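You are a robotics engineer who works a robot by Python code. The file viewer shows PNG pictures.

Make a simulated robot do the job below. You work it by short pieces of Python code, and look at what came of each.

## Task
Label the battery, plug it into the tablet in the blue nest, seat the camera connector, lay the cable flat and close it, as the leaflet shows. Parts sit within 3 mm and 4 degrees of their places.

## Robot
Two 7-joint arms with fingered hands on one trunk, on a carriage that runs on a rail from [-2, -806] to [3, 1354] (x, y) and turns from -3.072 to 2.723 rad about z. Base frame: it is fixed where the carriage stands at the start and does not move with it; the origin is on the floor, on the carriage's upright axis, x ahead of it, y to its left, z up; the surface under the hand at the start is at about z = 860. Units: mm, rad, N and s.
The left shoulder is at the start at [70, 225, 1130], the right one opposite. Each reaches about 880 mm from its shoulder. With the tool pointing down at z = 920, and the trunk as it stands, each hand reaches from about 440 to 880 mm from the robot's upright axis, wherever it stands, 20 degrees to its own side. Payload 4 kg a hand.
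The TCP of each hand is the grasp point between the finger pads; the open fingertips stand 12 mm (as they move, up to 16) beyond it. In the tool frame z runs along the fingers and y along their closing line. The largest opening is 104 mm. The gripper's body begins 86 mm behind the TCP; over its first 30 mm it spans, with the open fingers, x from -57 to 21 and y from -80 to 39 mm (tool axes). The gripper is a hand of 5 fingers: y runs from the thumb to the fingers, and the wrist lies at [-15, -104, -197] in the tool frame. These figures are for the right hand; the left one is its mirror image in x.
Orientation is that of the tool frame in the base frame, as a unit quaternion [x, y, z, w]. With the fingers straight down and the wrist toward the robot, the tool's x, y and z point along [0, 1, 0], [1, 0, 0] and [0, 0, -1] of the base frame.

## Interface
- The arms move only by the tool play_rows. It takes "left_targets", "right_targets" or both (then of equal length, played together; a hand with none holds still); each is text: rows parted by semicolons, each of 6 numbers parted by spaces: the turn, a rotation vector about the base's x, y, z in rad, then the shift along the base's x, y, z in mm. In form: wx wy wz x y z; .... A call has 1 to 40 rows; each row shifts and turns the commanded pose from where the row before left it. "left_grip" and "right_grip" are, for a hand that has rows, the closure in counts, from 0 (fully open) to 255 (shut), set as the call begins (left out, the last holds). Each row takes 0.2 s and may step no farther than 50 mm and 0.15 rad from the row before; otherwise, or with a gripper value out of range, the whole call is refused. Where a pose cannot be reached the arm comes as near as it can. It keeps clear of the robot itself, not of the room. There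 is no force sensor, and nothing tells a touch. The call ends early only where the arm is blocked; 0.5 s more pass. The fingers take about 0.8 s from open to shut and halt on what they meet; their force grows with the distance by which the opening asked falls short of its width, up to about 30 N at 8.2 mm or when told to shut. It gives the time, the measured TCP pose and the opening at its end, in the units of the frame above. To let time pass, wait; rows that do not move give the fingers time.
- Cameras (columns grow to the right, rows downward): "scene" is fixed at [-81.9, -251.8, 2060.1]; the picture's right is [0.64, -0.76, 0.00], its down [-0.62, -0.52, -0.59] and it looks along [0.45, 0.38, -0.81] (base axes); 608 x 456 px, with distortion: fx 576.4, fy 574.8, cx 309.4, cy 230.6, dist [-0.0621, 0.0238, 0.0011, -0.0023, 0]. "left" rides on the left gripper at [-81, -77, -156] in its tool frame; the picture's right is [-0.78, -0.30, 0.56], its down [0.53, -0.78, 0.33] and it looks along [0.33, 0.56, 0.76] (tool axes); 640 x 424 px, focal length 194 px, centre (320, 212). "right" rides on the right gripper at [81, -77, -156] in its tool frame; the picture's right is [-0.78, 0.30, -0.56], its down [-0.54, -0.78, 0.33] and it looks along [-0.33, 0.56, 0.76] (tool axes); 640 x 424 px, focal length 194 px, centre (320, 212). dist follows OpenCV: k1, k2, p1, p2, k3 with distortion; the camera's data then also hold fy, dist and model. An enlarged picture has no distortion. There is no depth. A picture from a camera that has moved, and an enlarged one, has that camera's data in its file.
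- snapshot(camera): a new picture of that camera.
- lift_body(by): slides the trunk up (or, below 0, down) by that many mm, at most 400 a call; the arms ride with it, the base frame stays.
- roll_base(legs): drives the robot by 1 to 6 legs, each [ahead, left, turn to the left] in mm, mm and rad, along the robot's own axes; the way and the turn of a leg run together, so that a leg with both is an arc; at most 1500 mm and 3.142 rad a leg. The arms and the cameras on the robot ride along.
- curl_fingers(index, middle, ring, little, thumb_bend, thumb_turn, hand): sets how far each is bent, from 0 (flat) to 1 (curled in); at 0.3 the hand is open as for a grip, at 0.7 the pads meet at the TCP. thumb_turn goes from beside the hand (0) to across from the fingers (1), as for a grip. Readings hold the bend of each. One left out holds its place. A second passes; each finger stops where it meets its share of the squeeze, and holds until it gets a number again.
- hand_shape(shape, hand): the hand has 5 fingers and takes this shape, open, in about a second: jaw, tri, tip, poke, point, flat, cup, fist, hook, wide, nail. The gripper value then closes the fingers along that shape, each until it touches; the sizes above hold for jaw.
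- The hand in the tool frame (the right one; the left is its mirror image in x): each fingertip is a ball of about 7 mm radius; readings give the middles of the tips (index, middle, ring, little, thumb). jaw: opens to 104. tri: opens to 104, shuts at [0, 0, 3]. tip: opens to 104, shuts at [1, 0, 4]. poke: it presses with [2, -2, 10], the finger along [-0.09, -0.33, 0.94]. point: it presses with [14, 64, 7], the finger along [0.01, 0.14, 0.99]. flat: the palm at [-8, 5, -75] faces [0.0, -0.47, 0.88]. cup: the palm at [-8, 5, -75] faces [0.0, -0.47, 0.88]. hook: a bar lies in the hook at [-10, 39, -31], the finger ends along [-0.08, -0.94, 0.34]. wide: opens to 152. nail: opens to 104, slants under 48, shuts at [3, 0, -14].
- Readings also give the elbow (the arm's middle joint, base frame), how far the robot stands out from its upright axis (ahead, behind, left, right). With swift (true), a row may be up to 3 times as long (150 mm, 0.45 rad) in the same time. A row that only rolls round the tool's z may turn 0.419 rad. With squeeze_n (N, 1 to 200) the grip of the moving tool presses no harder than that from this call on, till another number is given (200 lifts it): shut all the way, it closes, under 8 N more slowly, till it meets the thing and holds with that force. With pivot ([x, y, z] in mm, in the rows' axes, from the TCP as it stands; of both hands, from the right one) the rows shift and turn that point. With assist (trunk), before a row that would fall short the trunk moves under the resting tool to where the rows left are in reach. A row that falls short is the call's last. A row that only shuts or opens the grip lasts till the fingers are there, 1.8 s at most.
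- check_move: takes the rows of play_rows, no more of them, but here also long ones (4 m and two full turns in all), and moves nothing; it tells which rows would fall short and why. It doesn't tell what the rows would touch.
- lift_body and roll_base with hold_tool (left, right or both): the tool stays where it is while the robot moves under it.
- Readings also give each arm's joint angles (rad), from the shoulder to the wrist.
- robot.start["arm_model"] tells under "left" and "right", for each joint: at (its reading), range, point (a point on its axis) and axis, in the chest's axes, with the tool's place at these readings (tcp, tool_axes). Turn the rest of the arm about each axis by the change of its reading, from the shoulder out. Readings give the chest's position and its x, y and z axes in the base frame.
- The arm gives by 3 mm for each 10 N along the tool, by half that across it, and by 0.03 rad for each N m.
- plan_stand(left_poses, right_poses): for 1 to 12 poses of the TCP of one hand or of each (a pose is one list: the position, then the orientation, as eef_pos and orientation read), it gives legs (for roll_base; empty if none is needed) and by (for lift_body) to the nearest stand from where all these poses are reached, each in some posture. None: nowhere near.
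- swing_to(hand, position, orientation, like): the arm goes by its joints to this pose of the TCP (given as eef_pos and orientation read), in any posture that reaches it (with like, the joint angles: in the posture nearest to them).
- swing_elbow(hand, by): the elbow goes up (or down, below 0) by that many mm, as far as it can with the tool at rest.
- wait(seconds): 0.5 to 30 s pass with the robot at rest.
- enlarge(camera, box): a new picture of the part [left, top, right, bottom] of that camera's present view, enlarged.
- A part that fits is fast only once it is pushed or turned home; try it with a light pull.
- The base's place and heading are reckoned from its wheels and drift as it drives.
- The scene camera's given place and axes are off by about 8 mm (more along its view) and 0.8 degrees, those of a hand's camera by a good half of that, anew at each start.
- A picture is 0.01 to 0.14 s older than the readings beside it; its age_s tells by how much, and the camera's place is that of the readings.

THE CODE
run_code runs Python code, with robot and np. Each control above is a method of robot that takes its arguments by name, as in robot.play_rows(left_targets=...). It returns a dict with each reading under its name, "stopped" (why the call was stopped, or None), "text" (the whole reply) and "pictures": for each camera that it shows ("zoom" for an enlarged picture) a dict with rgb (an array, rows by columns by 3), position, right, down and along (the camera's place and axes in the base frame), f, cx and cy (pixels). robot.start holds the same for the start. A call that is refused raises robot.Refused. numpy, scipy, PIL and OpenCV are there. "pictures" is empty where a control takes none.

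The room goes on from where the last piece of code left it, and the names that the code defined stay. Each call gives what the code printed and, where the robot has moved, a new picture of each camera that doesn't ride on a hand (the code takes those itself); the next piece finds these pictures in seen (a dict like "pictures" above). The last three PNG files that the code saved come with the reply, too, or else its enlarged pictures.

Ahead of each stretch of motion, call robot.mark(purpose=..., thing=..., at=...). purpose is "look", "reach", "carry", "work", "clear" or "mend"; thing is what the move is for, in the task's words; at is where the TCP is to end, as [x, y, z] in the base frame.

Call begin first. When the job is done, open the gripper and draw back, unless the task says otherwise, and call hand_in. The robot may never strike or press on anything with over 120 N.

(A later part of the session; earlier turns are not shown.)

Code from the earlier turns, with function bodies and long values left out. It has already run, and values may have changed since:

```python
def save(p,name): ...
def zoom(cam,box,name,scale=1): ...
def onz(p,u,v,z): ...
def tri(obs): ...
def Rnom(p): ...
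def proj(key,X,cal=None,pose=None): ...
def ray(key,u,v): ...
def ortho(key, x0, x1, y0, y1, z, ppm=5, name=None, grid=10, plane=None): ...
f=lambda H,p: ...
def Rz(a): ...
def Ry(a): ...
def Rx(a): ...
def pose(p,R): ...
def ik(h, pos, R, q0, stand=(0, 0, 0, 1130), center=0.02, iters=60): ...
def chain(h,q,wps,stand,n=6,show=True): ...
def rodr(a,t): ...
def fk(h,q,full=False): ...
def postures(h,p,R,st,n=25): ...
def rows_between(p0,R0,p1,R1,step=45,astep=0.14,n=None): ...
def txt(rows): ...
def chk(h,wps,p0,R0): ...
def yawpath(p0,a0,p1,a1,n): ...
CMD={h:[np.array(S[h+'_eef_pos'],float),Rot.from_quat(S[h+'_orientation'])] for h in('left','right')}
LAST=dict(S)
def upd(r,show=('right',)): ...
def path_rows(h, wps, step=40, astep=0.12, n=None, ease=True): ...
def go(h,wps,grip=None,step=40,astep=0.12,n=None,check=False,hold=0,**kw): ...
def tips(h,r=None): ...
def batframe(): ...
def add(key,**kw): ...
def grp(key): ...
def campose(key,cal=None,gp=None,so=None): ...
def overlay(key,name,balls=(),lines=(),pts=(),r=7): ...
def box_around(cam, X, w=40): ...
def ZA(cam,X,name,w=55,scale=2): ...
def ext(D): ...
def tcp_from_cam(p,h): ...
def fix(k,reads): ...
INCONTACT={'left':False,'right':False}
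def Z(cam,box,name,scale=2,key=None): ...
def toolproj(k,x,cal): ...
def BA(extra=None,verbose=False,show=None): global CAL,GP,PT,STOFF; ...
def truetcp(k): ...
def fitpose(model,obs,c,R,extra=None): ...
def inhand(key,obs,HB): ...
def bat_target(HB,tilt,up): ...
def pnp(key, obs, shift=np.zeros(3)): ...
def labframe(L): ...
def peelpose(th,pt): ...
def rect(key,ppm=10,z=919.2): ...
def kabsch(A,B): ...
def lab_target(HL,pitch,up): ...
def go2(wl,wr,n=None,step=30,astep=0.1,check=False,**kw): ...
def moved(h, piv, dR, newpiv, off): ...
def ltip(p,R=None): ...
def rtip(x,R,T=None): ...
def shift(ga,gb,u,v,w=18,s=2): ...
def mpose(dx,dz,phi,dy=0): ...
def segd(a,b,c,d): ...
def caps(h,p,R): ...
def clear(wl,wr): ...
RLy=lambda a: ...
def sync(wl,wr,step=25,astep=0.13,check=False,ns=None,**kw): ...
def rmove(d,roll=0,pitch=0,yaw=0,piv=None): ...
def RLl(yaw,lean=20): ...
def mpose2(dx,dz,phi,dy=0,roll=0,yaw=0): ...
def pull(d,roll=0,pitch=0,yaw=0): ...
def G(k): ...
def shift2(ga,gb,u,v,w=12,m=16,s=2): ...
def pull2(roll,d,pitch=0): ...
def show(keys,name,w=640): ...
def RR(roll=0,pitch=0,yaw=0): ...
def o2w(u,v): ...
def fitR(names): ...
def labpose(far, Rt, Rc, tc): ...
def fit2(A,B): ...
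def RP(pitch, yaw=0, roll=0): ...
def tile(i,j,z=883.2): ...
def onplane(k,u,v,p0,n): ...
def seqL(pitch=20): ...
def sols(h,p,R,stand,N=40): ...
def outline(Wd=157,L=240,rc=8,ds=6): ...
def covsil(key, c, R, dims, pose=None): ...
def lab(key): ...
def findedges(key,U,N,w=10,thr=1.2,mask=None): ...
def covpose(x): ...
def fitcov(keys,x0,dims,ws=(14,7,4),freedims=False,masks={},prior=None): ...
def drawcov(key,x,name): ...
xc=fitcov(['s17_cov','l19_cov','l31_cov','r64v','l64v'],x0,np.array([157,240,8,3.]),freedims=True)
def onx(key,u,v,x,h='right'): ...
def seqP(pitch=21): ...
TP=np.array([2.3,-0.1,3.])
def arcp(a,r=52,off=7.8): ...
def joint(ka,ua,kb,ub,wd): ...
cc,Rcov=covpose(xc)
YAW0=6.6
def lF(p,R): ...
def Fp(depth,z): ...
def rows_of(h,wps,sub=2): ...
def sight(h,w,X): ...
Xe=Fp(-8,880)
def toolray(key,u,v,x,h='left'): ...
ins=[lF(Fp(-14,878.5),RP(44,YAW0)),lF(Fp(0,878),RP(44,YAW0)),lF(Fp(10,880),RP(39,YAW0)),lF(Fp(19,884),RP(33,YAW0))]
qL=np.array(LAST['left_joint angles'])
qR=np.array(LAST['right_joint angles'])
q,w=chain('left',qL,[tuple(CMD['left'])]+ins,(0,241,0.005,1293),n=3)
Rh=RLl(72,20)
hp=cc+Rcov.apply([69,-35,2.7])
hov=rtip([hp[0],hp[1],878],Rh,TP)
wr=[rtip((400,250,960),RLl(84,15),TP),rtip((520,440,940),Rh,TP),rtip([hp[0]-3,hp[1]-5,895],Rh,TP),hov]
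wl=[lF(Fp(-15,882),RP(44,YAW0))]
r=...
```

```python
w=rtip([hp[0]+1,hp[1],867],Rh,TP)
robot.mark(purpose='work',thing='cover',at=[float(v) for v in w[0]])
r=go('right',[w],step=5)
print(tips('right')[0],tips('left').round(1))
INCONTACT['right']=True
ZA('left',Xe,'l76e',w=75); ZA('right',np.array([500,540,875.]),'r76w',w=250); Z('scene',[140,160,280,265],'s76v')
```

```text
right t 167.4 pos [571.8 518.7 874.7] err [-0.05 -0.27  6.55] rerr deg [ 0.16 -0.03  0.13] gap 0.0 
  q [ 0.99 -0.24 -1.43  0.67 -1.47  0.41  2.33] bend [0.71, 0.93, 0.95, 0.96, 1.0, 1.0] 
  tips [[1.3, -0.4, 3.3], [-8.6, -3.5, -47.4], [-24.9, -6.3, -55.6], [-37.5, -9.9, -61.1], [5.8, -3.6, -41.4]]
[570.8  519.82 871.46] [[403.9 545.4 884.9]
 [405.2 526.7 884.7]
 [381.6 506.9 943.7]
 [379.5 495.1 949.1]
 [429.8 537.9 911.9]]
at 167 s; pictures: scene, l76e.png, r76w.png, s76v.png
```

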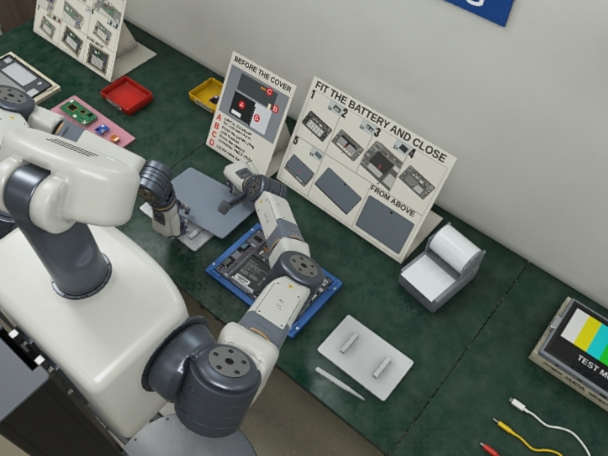

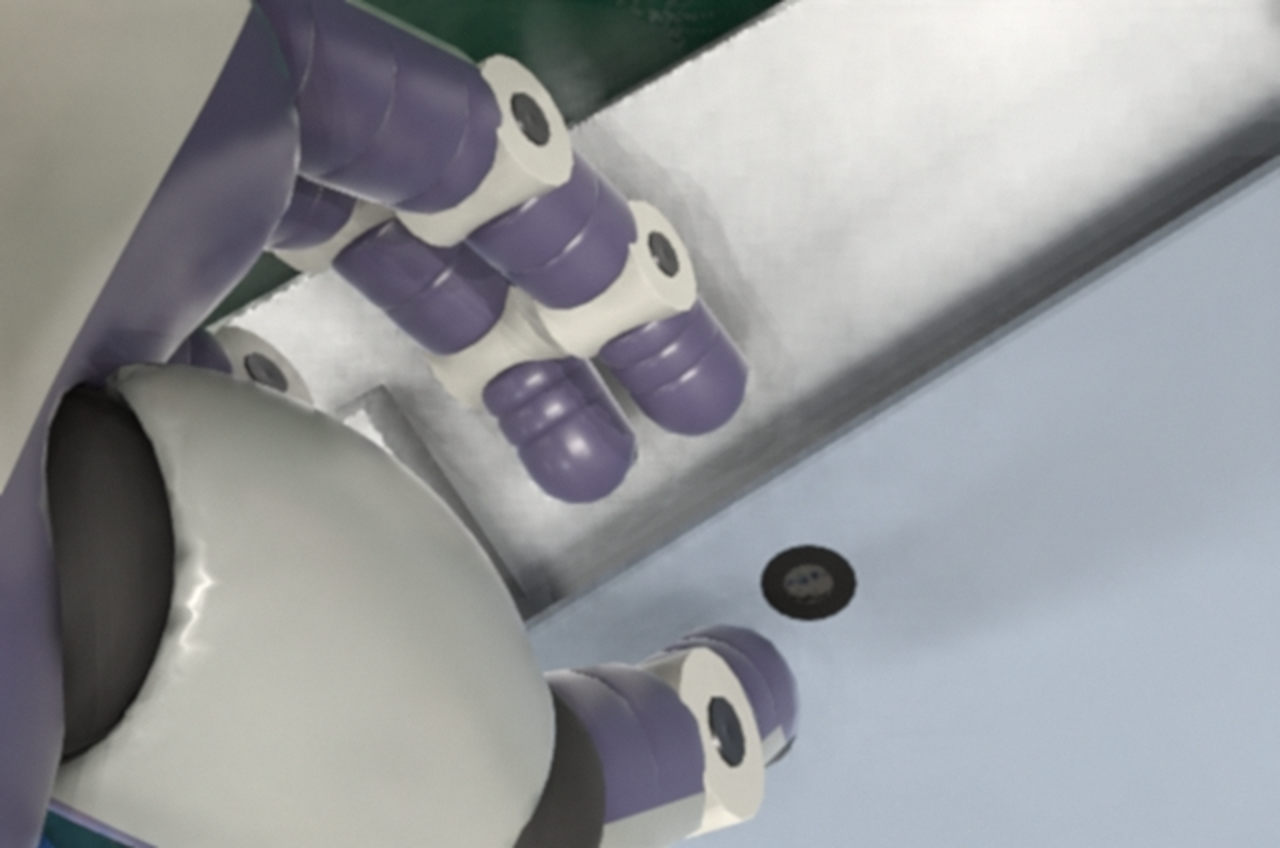

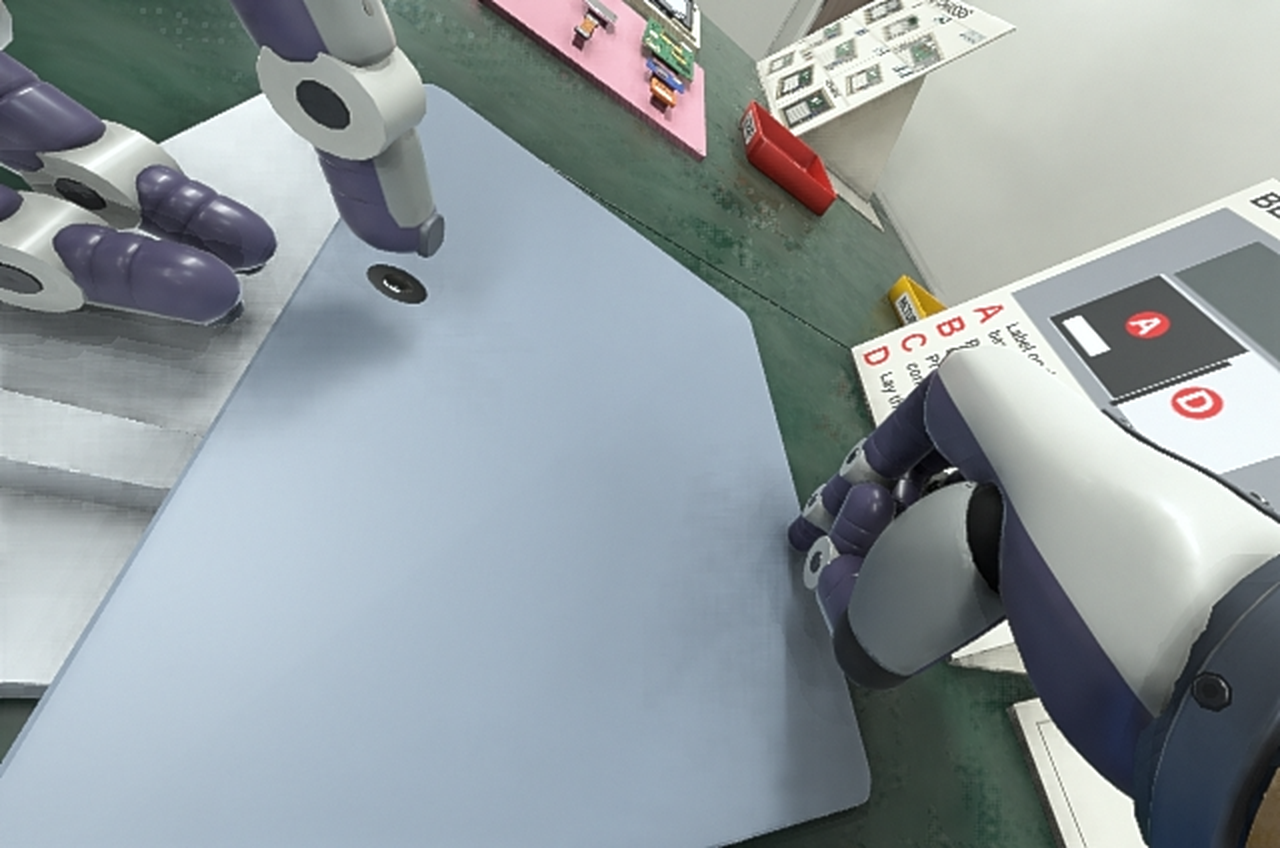

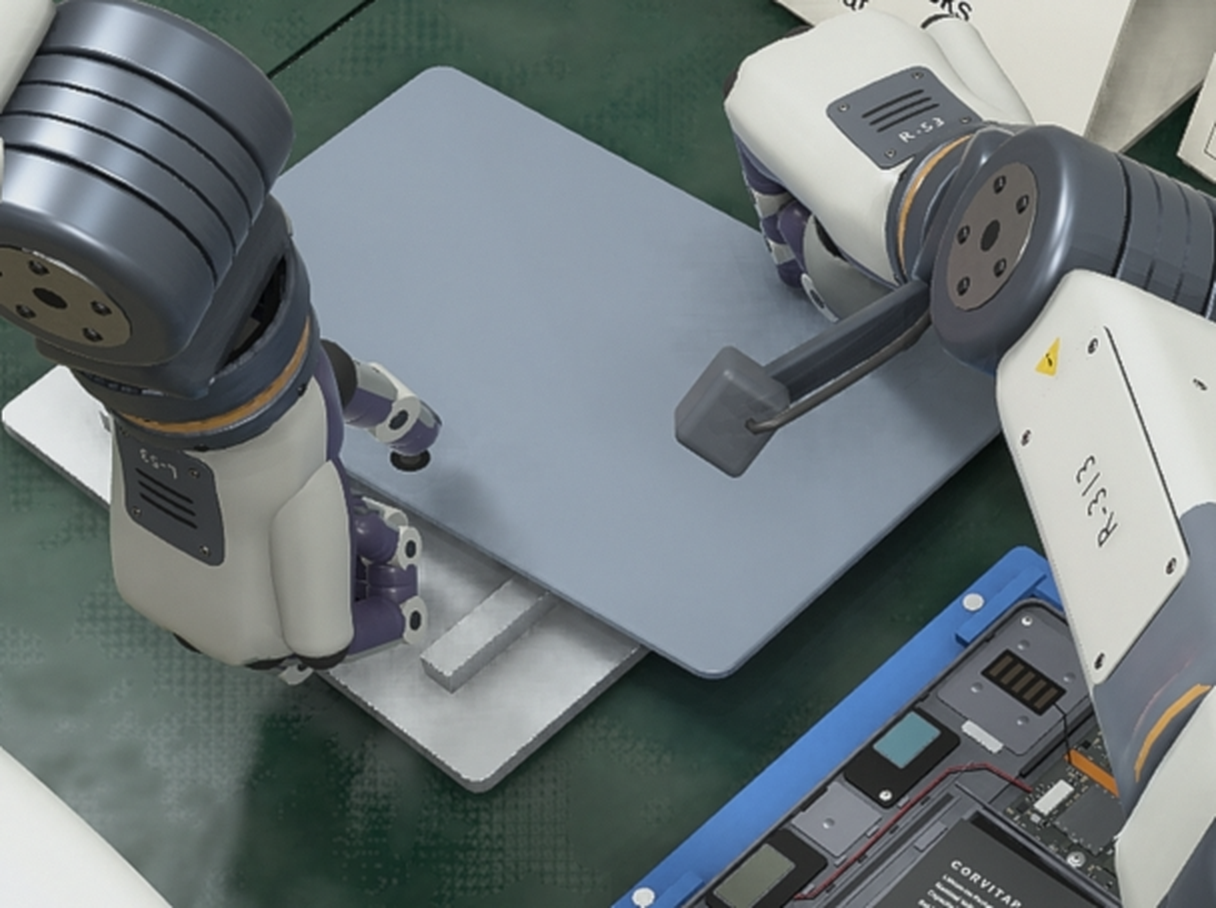

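```python
print('hole before',tri([('l75e',795,558),('r75w',397,311)]))
print('hole now',tri([('l76e',808,582),('r76w',397,284)]),tri([('l76e',808,582),('r76w',397,284),('s76v',410,461)]))
print('mtip',tri([('l76e',578,446),('r76w',185,282)]),'itip',tri([('l76e',692,378),('r76w',228,236)]))
x1=fitcov(['s76v','r76w','l76e'],np.array([496.4,546.2,873.3,6.6,9.9,0]),xc[6:],ws=(10,6,4))
c1,R1=covpose(x1);edge1=c1+R1.apply([-80.3,0,0]);print(edge1,c1+R1.apply([-65.81,6.25,2.7]),c1+R1.apply([80.3,0,0]))
drawcov('r76w',x1,'d1');drawcov('s76v',x1,'d2')
```

```text
hole before (array([431.93, 544.7 , 882.56]), array([0.72, 0.72]))
hole now (array([432.49, 545.91, 887.88]), array([0.82, 0.82])) (array([432.3 , 545.59, 887.25]), array([1.28, 0.65, 1.05]))
mtip (array([405.34, 527.4 , 882.75]), array([0.82, 0.82])) itip (array([403.84, 545.17, 882.69]), array([0.99, 0.99]))
numpy/_core/fromnumeric.py:3860: RuntimeWarning: Mean of empty slice.
  return _methods._mean(a, axis=axis, dtype=dtype,
numpy/_core/_methods.py:144: RuntimeWarning: invalid value encountered in scalar divide
  ret = ret.dtype.type(ret / rcount)
[496.91 546.32 873.52   6.64   9.98   0.07 161.01 241.3    8.74   2.71] {'s76v': (82, 0.2), 'r76w': (90, 0.16), 'l76e': (0, nan)}
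[418.35 537.17 887.44] [432.27 545.08 887.59] [575.46 555.47 859.6 ]
at 167 s; pictures: d1.png, d2.png
```

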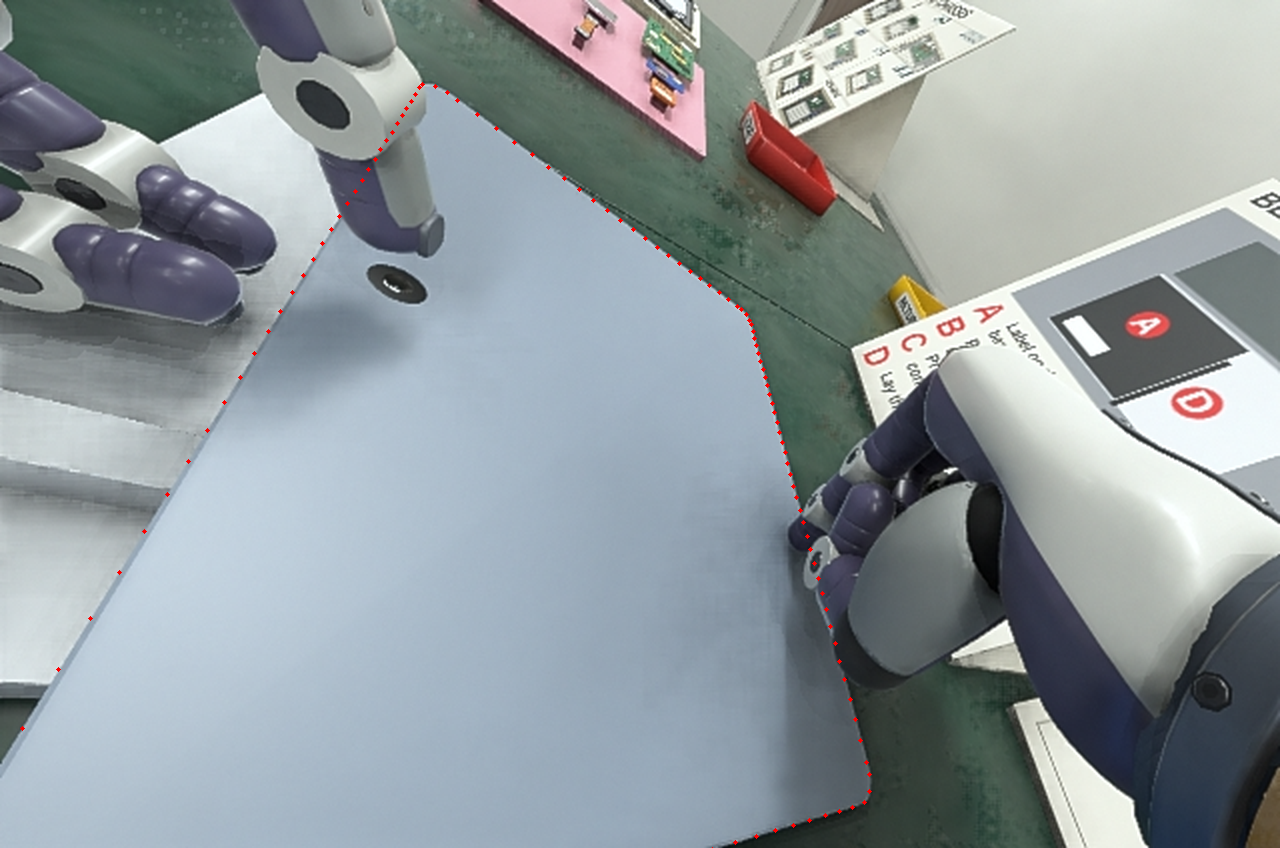

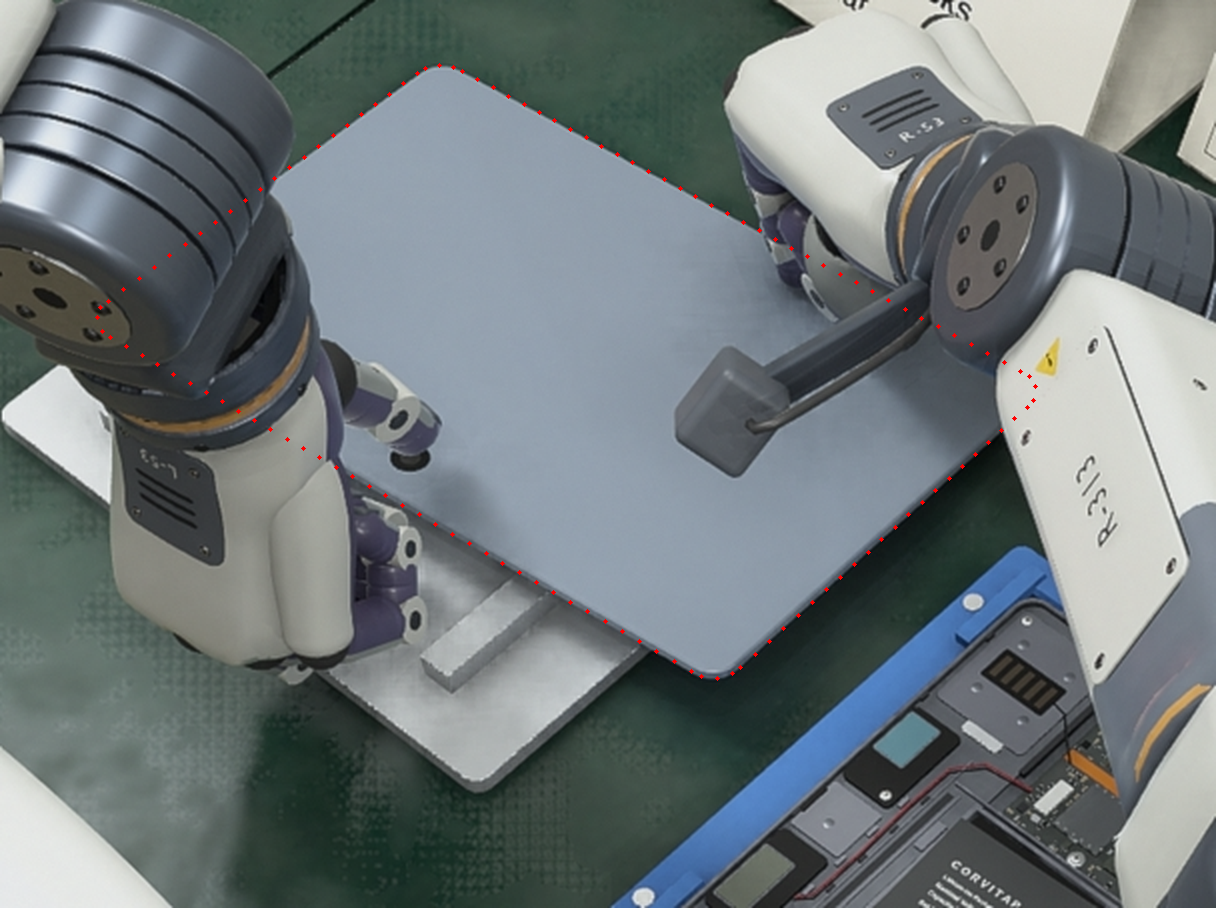

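```python
edge=edge1.copy();FT=np.array([0,13.7,3.7]);offL=np.array([0.3,1.2,0.])
ins=[lF(Fp(-11.5,879),RP(47,YAW0)),lF(Fp(2,878.6),RP(47,YAW0)),lF(Fp(10,880.5),RP(41,YAW0)),lF(Fp(17,884.5),RP(33,YAW0)),lF(Fp(20.5,888),RP(28,YAW0))]
print(CMD['left'][0],[w[0].round(1) for w in ins],[clear(w,CMD['right'])[0] for w in ins])
robot.mark(purpose='reach',thing='cover',at=[float(v) for v in ins[-1][0]])
r=go('left',ins,grip=222,step=6,astep=0.07,squeeze_n=25)
print(tips('left').round(1),tips('right')[0])
Xg=Fp(12,893)
ZA('left',Xg,'l77e',w=75); ZA('right',np.array([500,540,875.]),'r77w',w=250); Z('scene',[140,160,280,265],'s77v')
```

```text
[413.89 536.05 898.65] [array([414.1, 535.5, 891. ]), array([427.5, 537.1, 890.6]), array([434.1, 537.8, 893.3]), array([439.3, 538.4, 898. ]), array([441.6, 538.7, 901.8])] [(73, 'wr', 'cam'), (66, 'palmB', 'cam'), (69, 'palmB', 'cam'), (72, 'th2', 'cam'), (73, 'th2', 'cam')]
left t 169.9 pos [440.5 538.1 902.9] err [-1.06 -0.59  1.07] rerr deg [0.05 0.08 0.24] gap 14.4 
  q [ 1.21  1.16 -1.94  2.23  0.5  -1.08 -1.58] bend [0.64, 0.64, 0.95, 0.96, 0.65, 1.0] 
  tips [[-8.8, 14.5, 4.6], [7.7, 15.4, 4.6], [25.3, -6.6, -56.3], [35.5, -7.6, -62.1], [-1.7, -14.5, 3.2]]
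[[436.7 546.5 887.9]
 [438.3 530.1 887.1]
 [397.3 507.4 935.2]
 [393.9 496.7 938.8]
 [449.9 540.9 914.2]] [571.21 521.16 872.65]
at 170 s; pictures: scene, l77e.png, r77w.png, s77v.png
```

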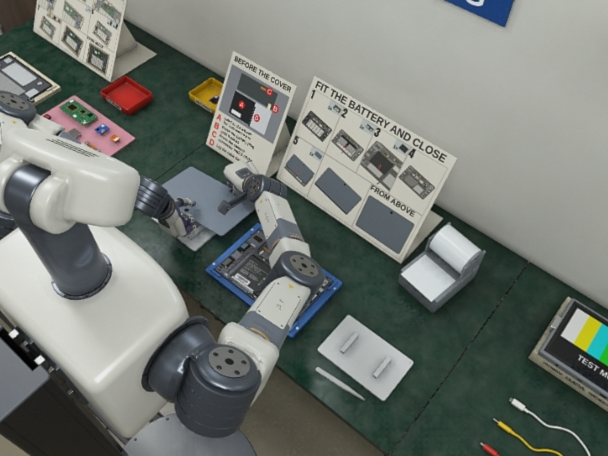

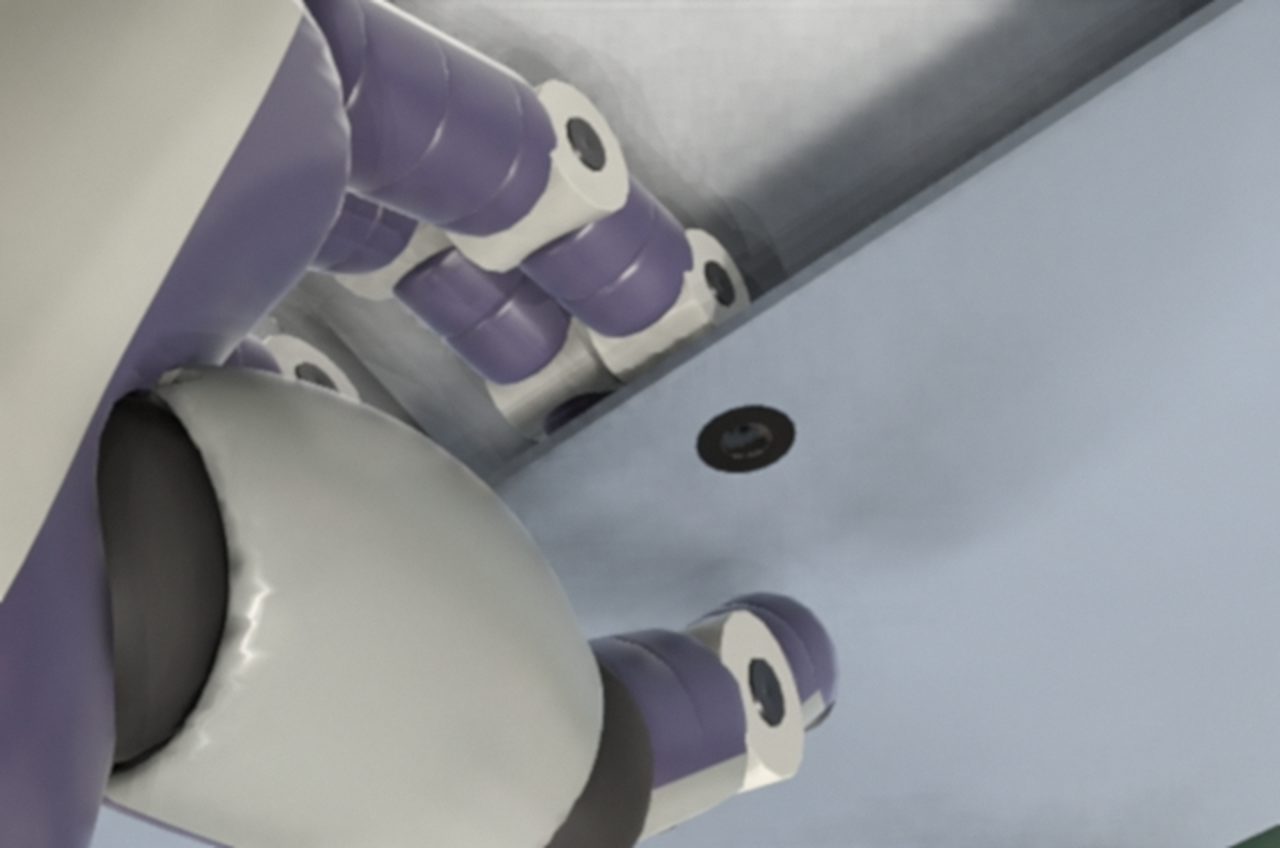

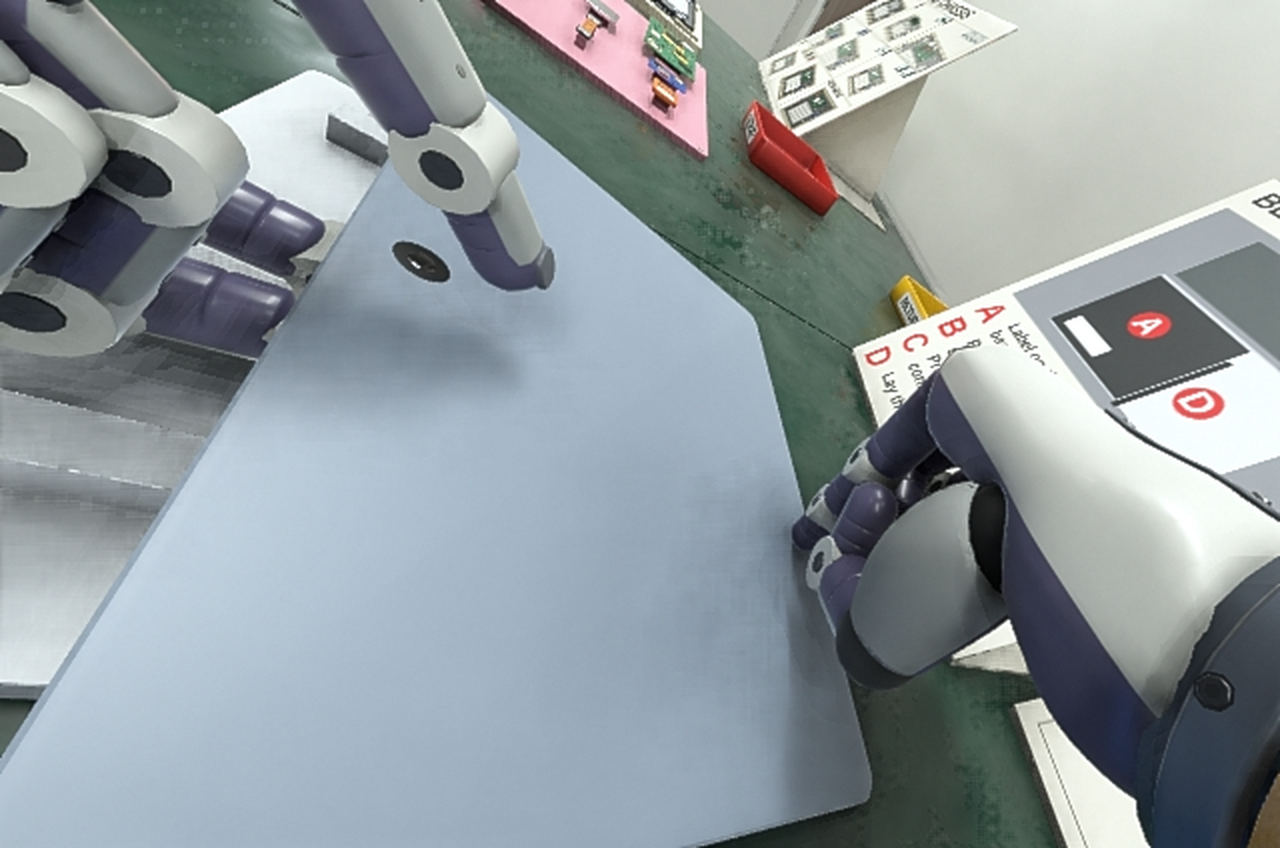

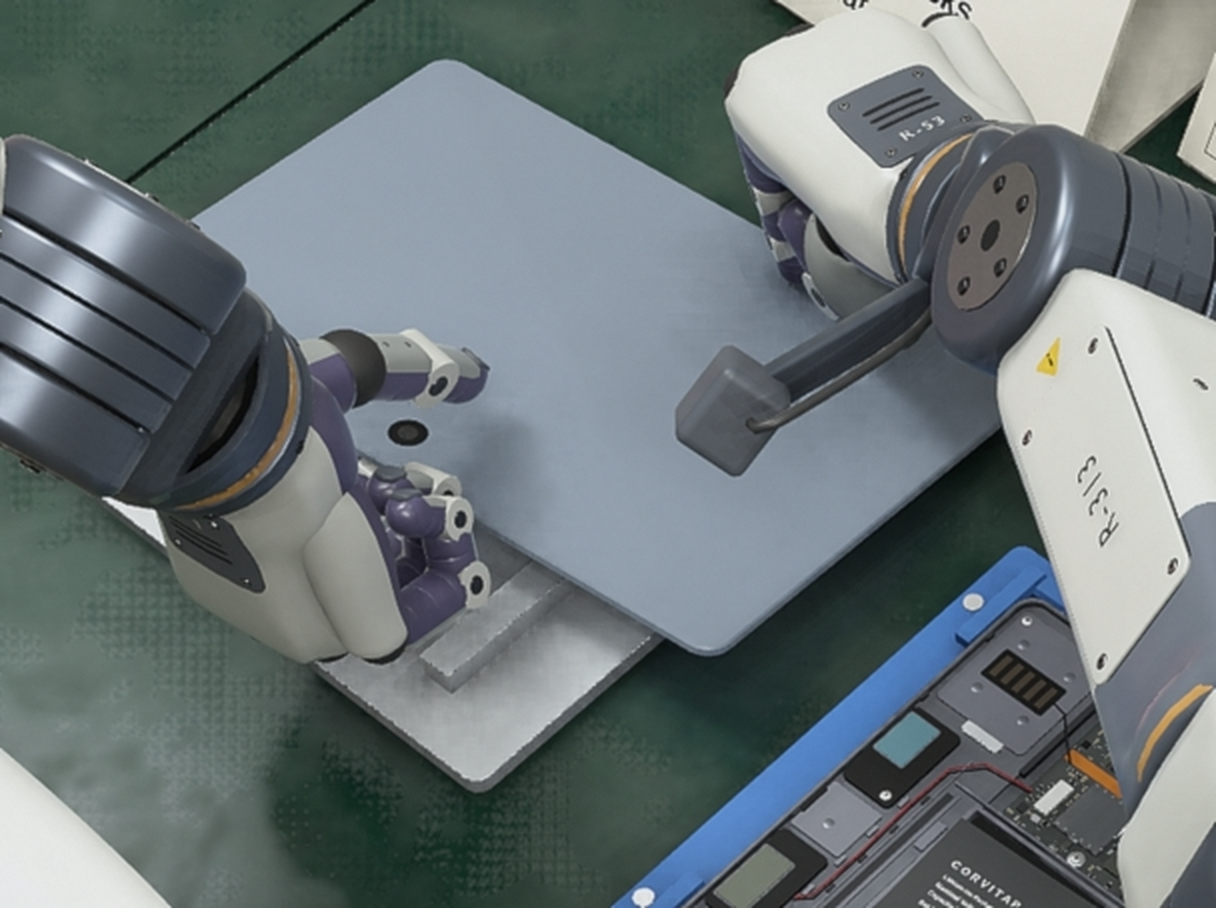

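```python
import warnings; warnings.filterwarnings('ignore')
print('hole',tri([('l77e',746,438),('r77w',421,262),('s77v',407,433)]))
x2=fitcov(['s77v','r77w'],np.array([498.5,546.8,879.3,6.3,14.3,0]),xc[6:],ws=(14,8,4))
c2,R2=covpose(x2);print(c2+R2.apply([-80.3,0,0]),c2+R2.apply([-65.81,6.25,2.7]))
print('tips in cover frame',R2.inv().apply(tips('left')[[0,1,4]]-c2).round(1))
```

```text
hole (array([435.21, 548.16, 894.88]), array([1.03, 0.56, 0.51]))
[499.06 547.75 877.44   5.88  12.81   0.03 161.01 241.3    8.74   2.71] {'s77v': (82, 0.19), 'r77w': (91, 0.17)}
[421.17 539.74 895.24] [435.18 547.46 894.66]
tips in cover frame [[-62.9   5.2  -3.5]
 [-62.9 -11.3  -4.3]
 [-56.5  -1.7  24.8]]
at 170 s; pictures: none, as the robot has not moved
```

```python
robot.mark(purpose='reach',thing='cover',at=[float(v) for v in CMD['left'][0]])
r=upd(robot.curl_fingers(thumb_bend=.8,hand='left'),('left',))
print(R2.inv().apply(tips('left')[[0,1,4]]-c2).round(1))
ZA('left',Xg,'l78e',w=75); ZA('right',np.array([500,540,875.]),'r78w',w=250); Z('scene',[140,160,280,265],'s78v')
```

```text
left t 171.2 pos [442.3 540.1 903. ] err [0.74 1.41 1.17] rerr deg [0.09 0.12 0.17] gap 0.0 
  q [ 1.21  1.16 -1.94  2.23  0.5  -1.08 -1.58] bend [0.58, 0.59, 0.95, 0.96, 0.82, 1.0] 
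  tips [[-10.9, 21.0, 5.1], [8.9, 20.3, 5.6], [25.3, -6.6, -56.3], [35.5, -7.6, -62.1], [-3.9, 12.2, -6.8]]
[[-62.3   9.   -9.4]
 [-61.3 -10.7  -8.8]
 [-71.3   1.9   2.3]]
at 171 s; pictures: scene, l78e.png, r78w.png, s78v.png
```

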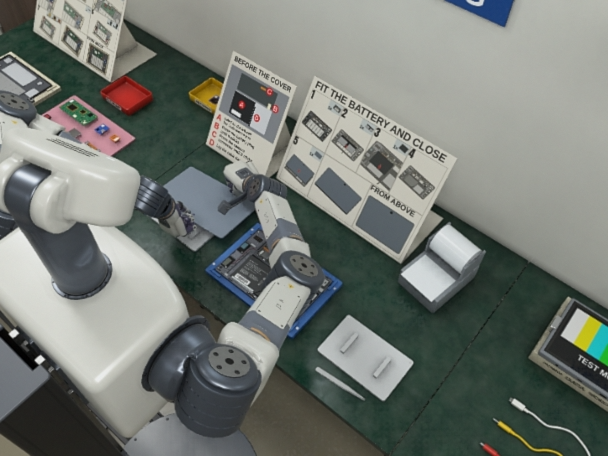

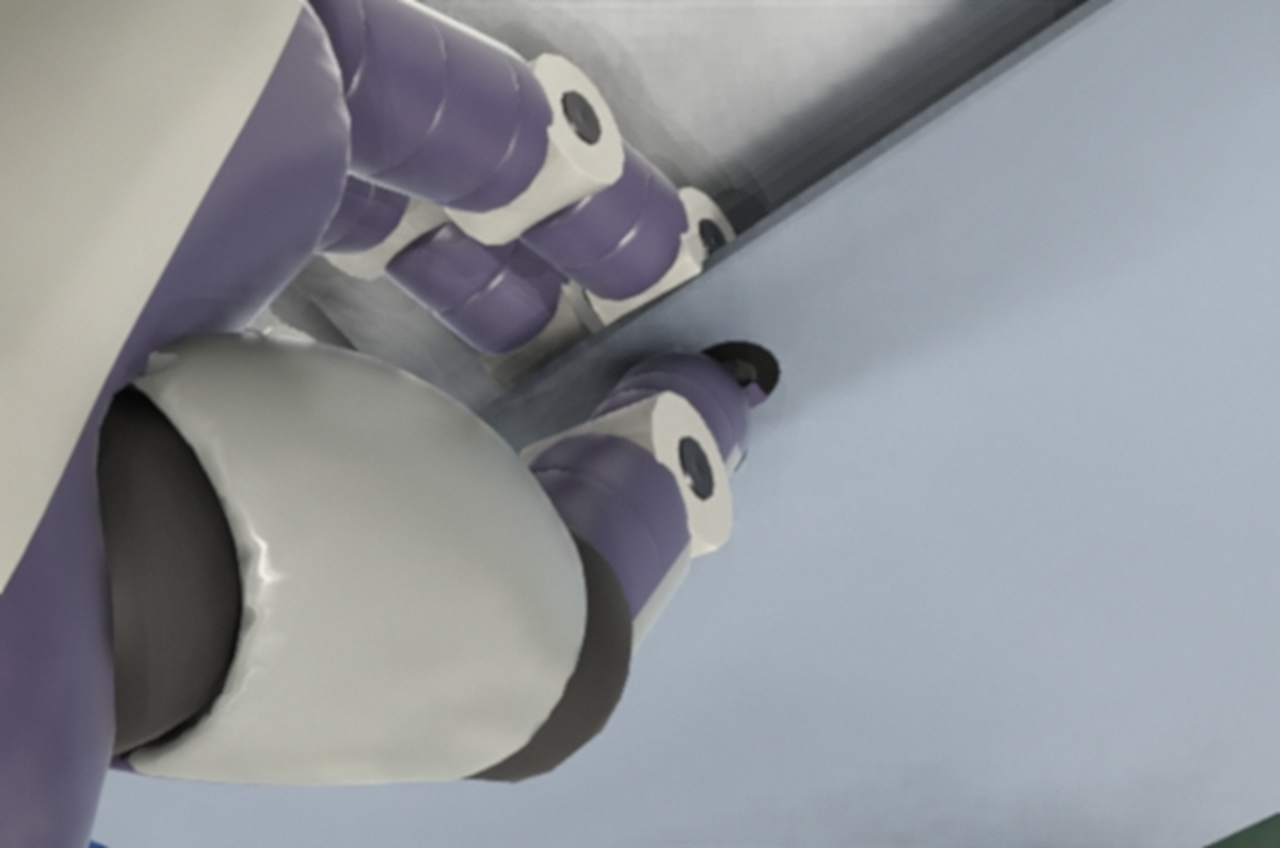

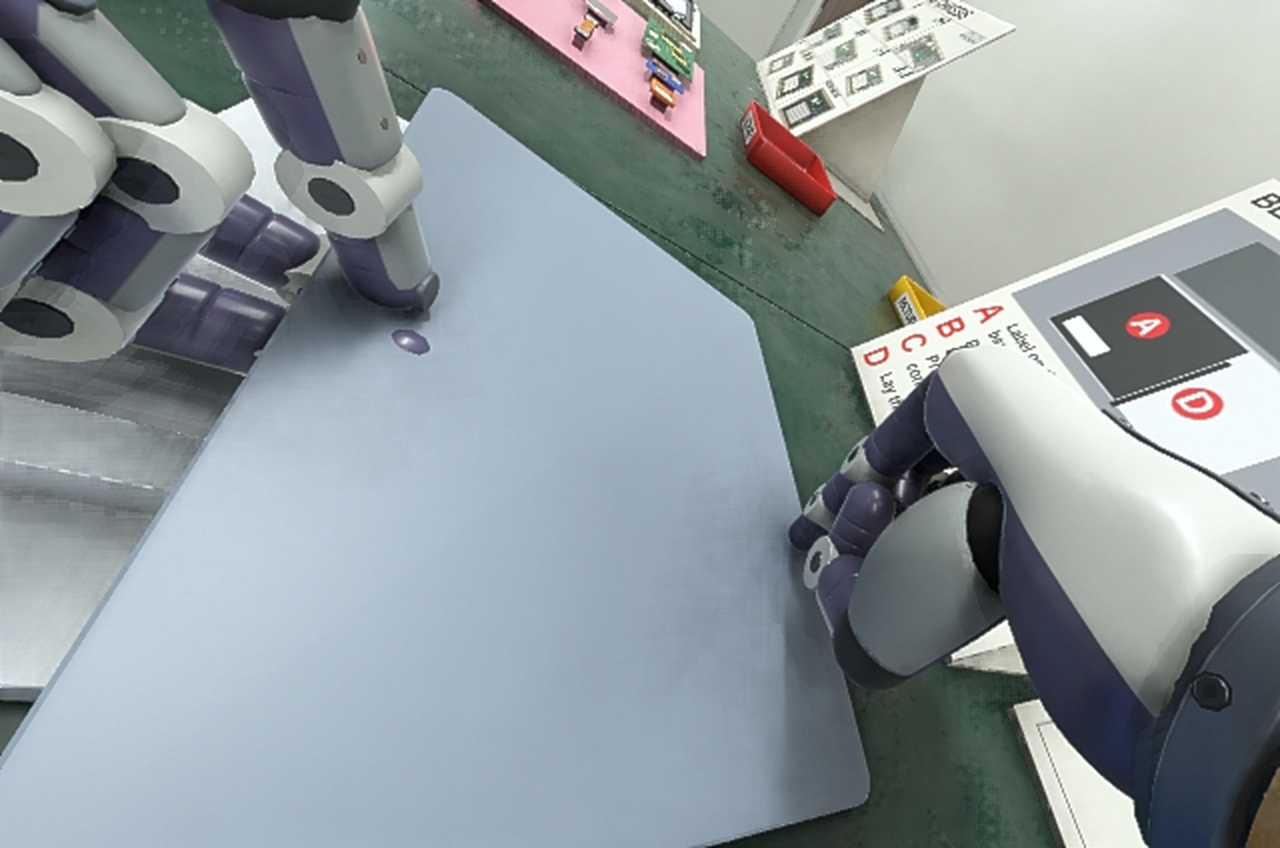

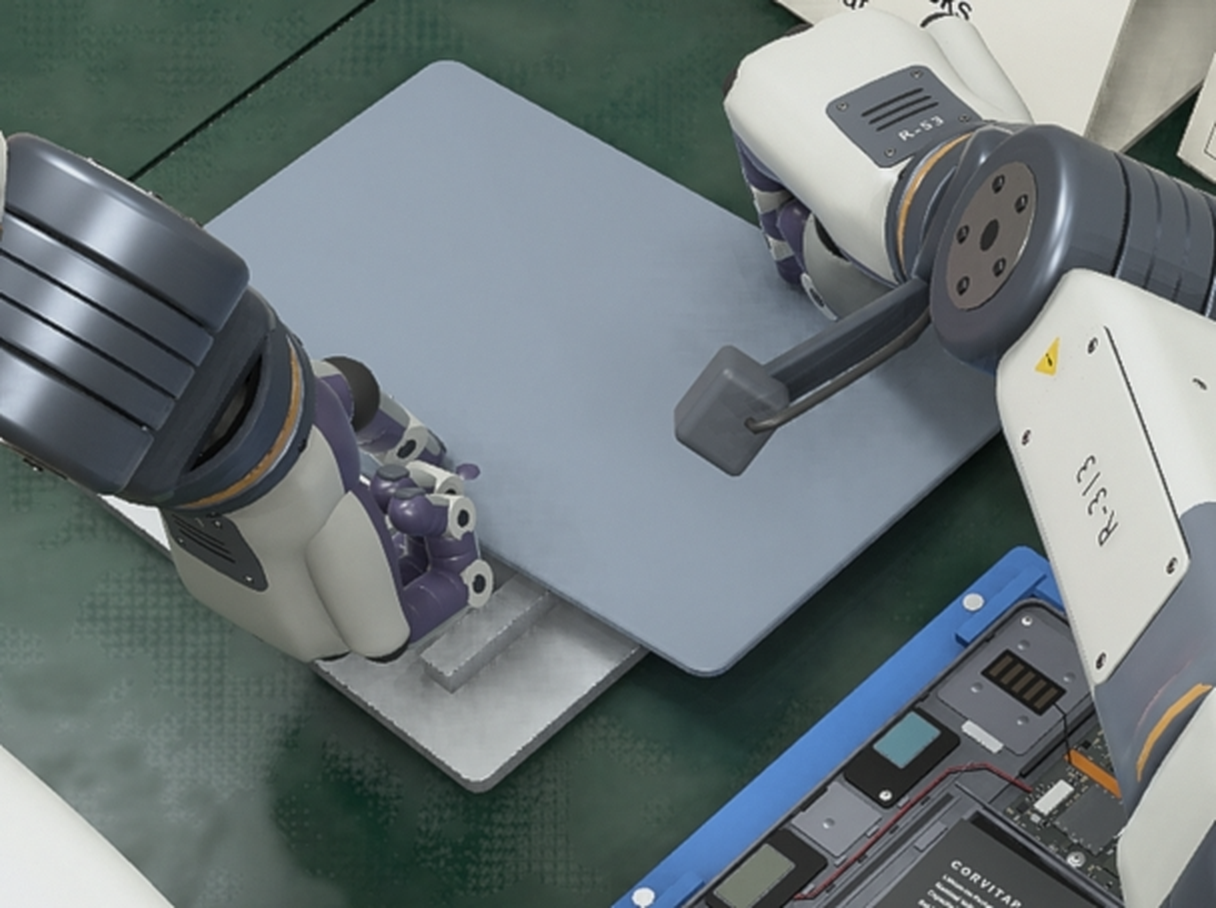

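```python
p,R=CMD['left'];pr_,Rr_=CMD['right']
wl=[(p+[0,0,2],R),(p+[0,0,8],R),(p+[0,0,18],R)]
wr=[(pr_+[0,0,9],Rr_),(pr_+[0,-2,35],Rr_),(pr_+[-5,-15,75],Rr_)]
robot.mark(purpose='carry',thing='cover',at=[float(v) for v in wl[-1][0]])
r=sync(wl,wr,ns=[2,2,2]);INCONTACT['right']=False
ZA('left',Xg+[0,0,15],'l79e',w=75); ZA('right',np.array([500,540,895.]),'r79w',w=200); Z('scene',[140,150,280,255],'s79v')
```

```text
left t 172.9 pos [441.5 538.7 920.7] err [-0.06  0.01  0.87] rerr deg [0.07 0.19 0.35] gap 0.2 
  q [ 1.24  1.19 -1.93  2.27  0.55 -1.11 -1.61] bend [0.57, 0.58, 0.95, 0.96, 0.8, 1.0] 
  tips [[-9.9, 22.5, 5.3], [9.3, 20.9, 5.5], [24.4, -6.9, -55.1], [35.5, -7.6, -62.1], [-4.2, 12.9, -5.3]]
right t 172.9 pos [567.8 504.  944.7] err [0.95 0.03 1.55] rerr deg [-0.08 -0.1   0.11] gap 0.0 
  q [ 1.16 -0.08 -1.57  1.01 -1.68  0.41  2.83] bend [0.71, 0.93, 0.95, 0.96, 1.0, 1.0] 
  tips [[1.8, 1.1, 2.8], [-8.6, -3.5, -47.4], [-24.9, -6.3, -55.6], [-37.5, -9.9, -61.1], [5.8, -3.6, -41.4]]
at 173 s; pictures: scene, l79e.png, r79w.png, s79v.png
```

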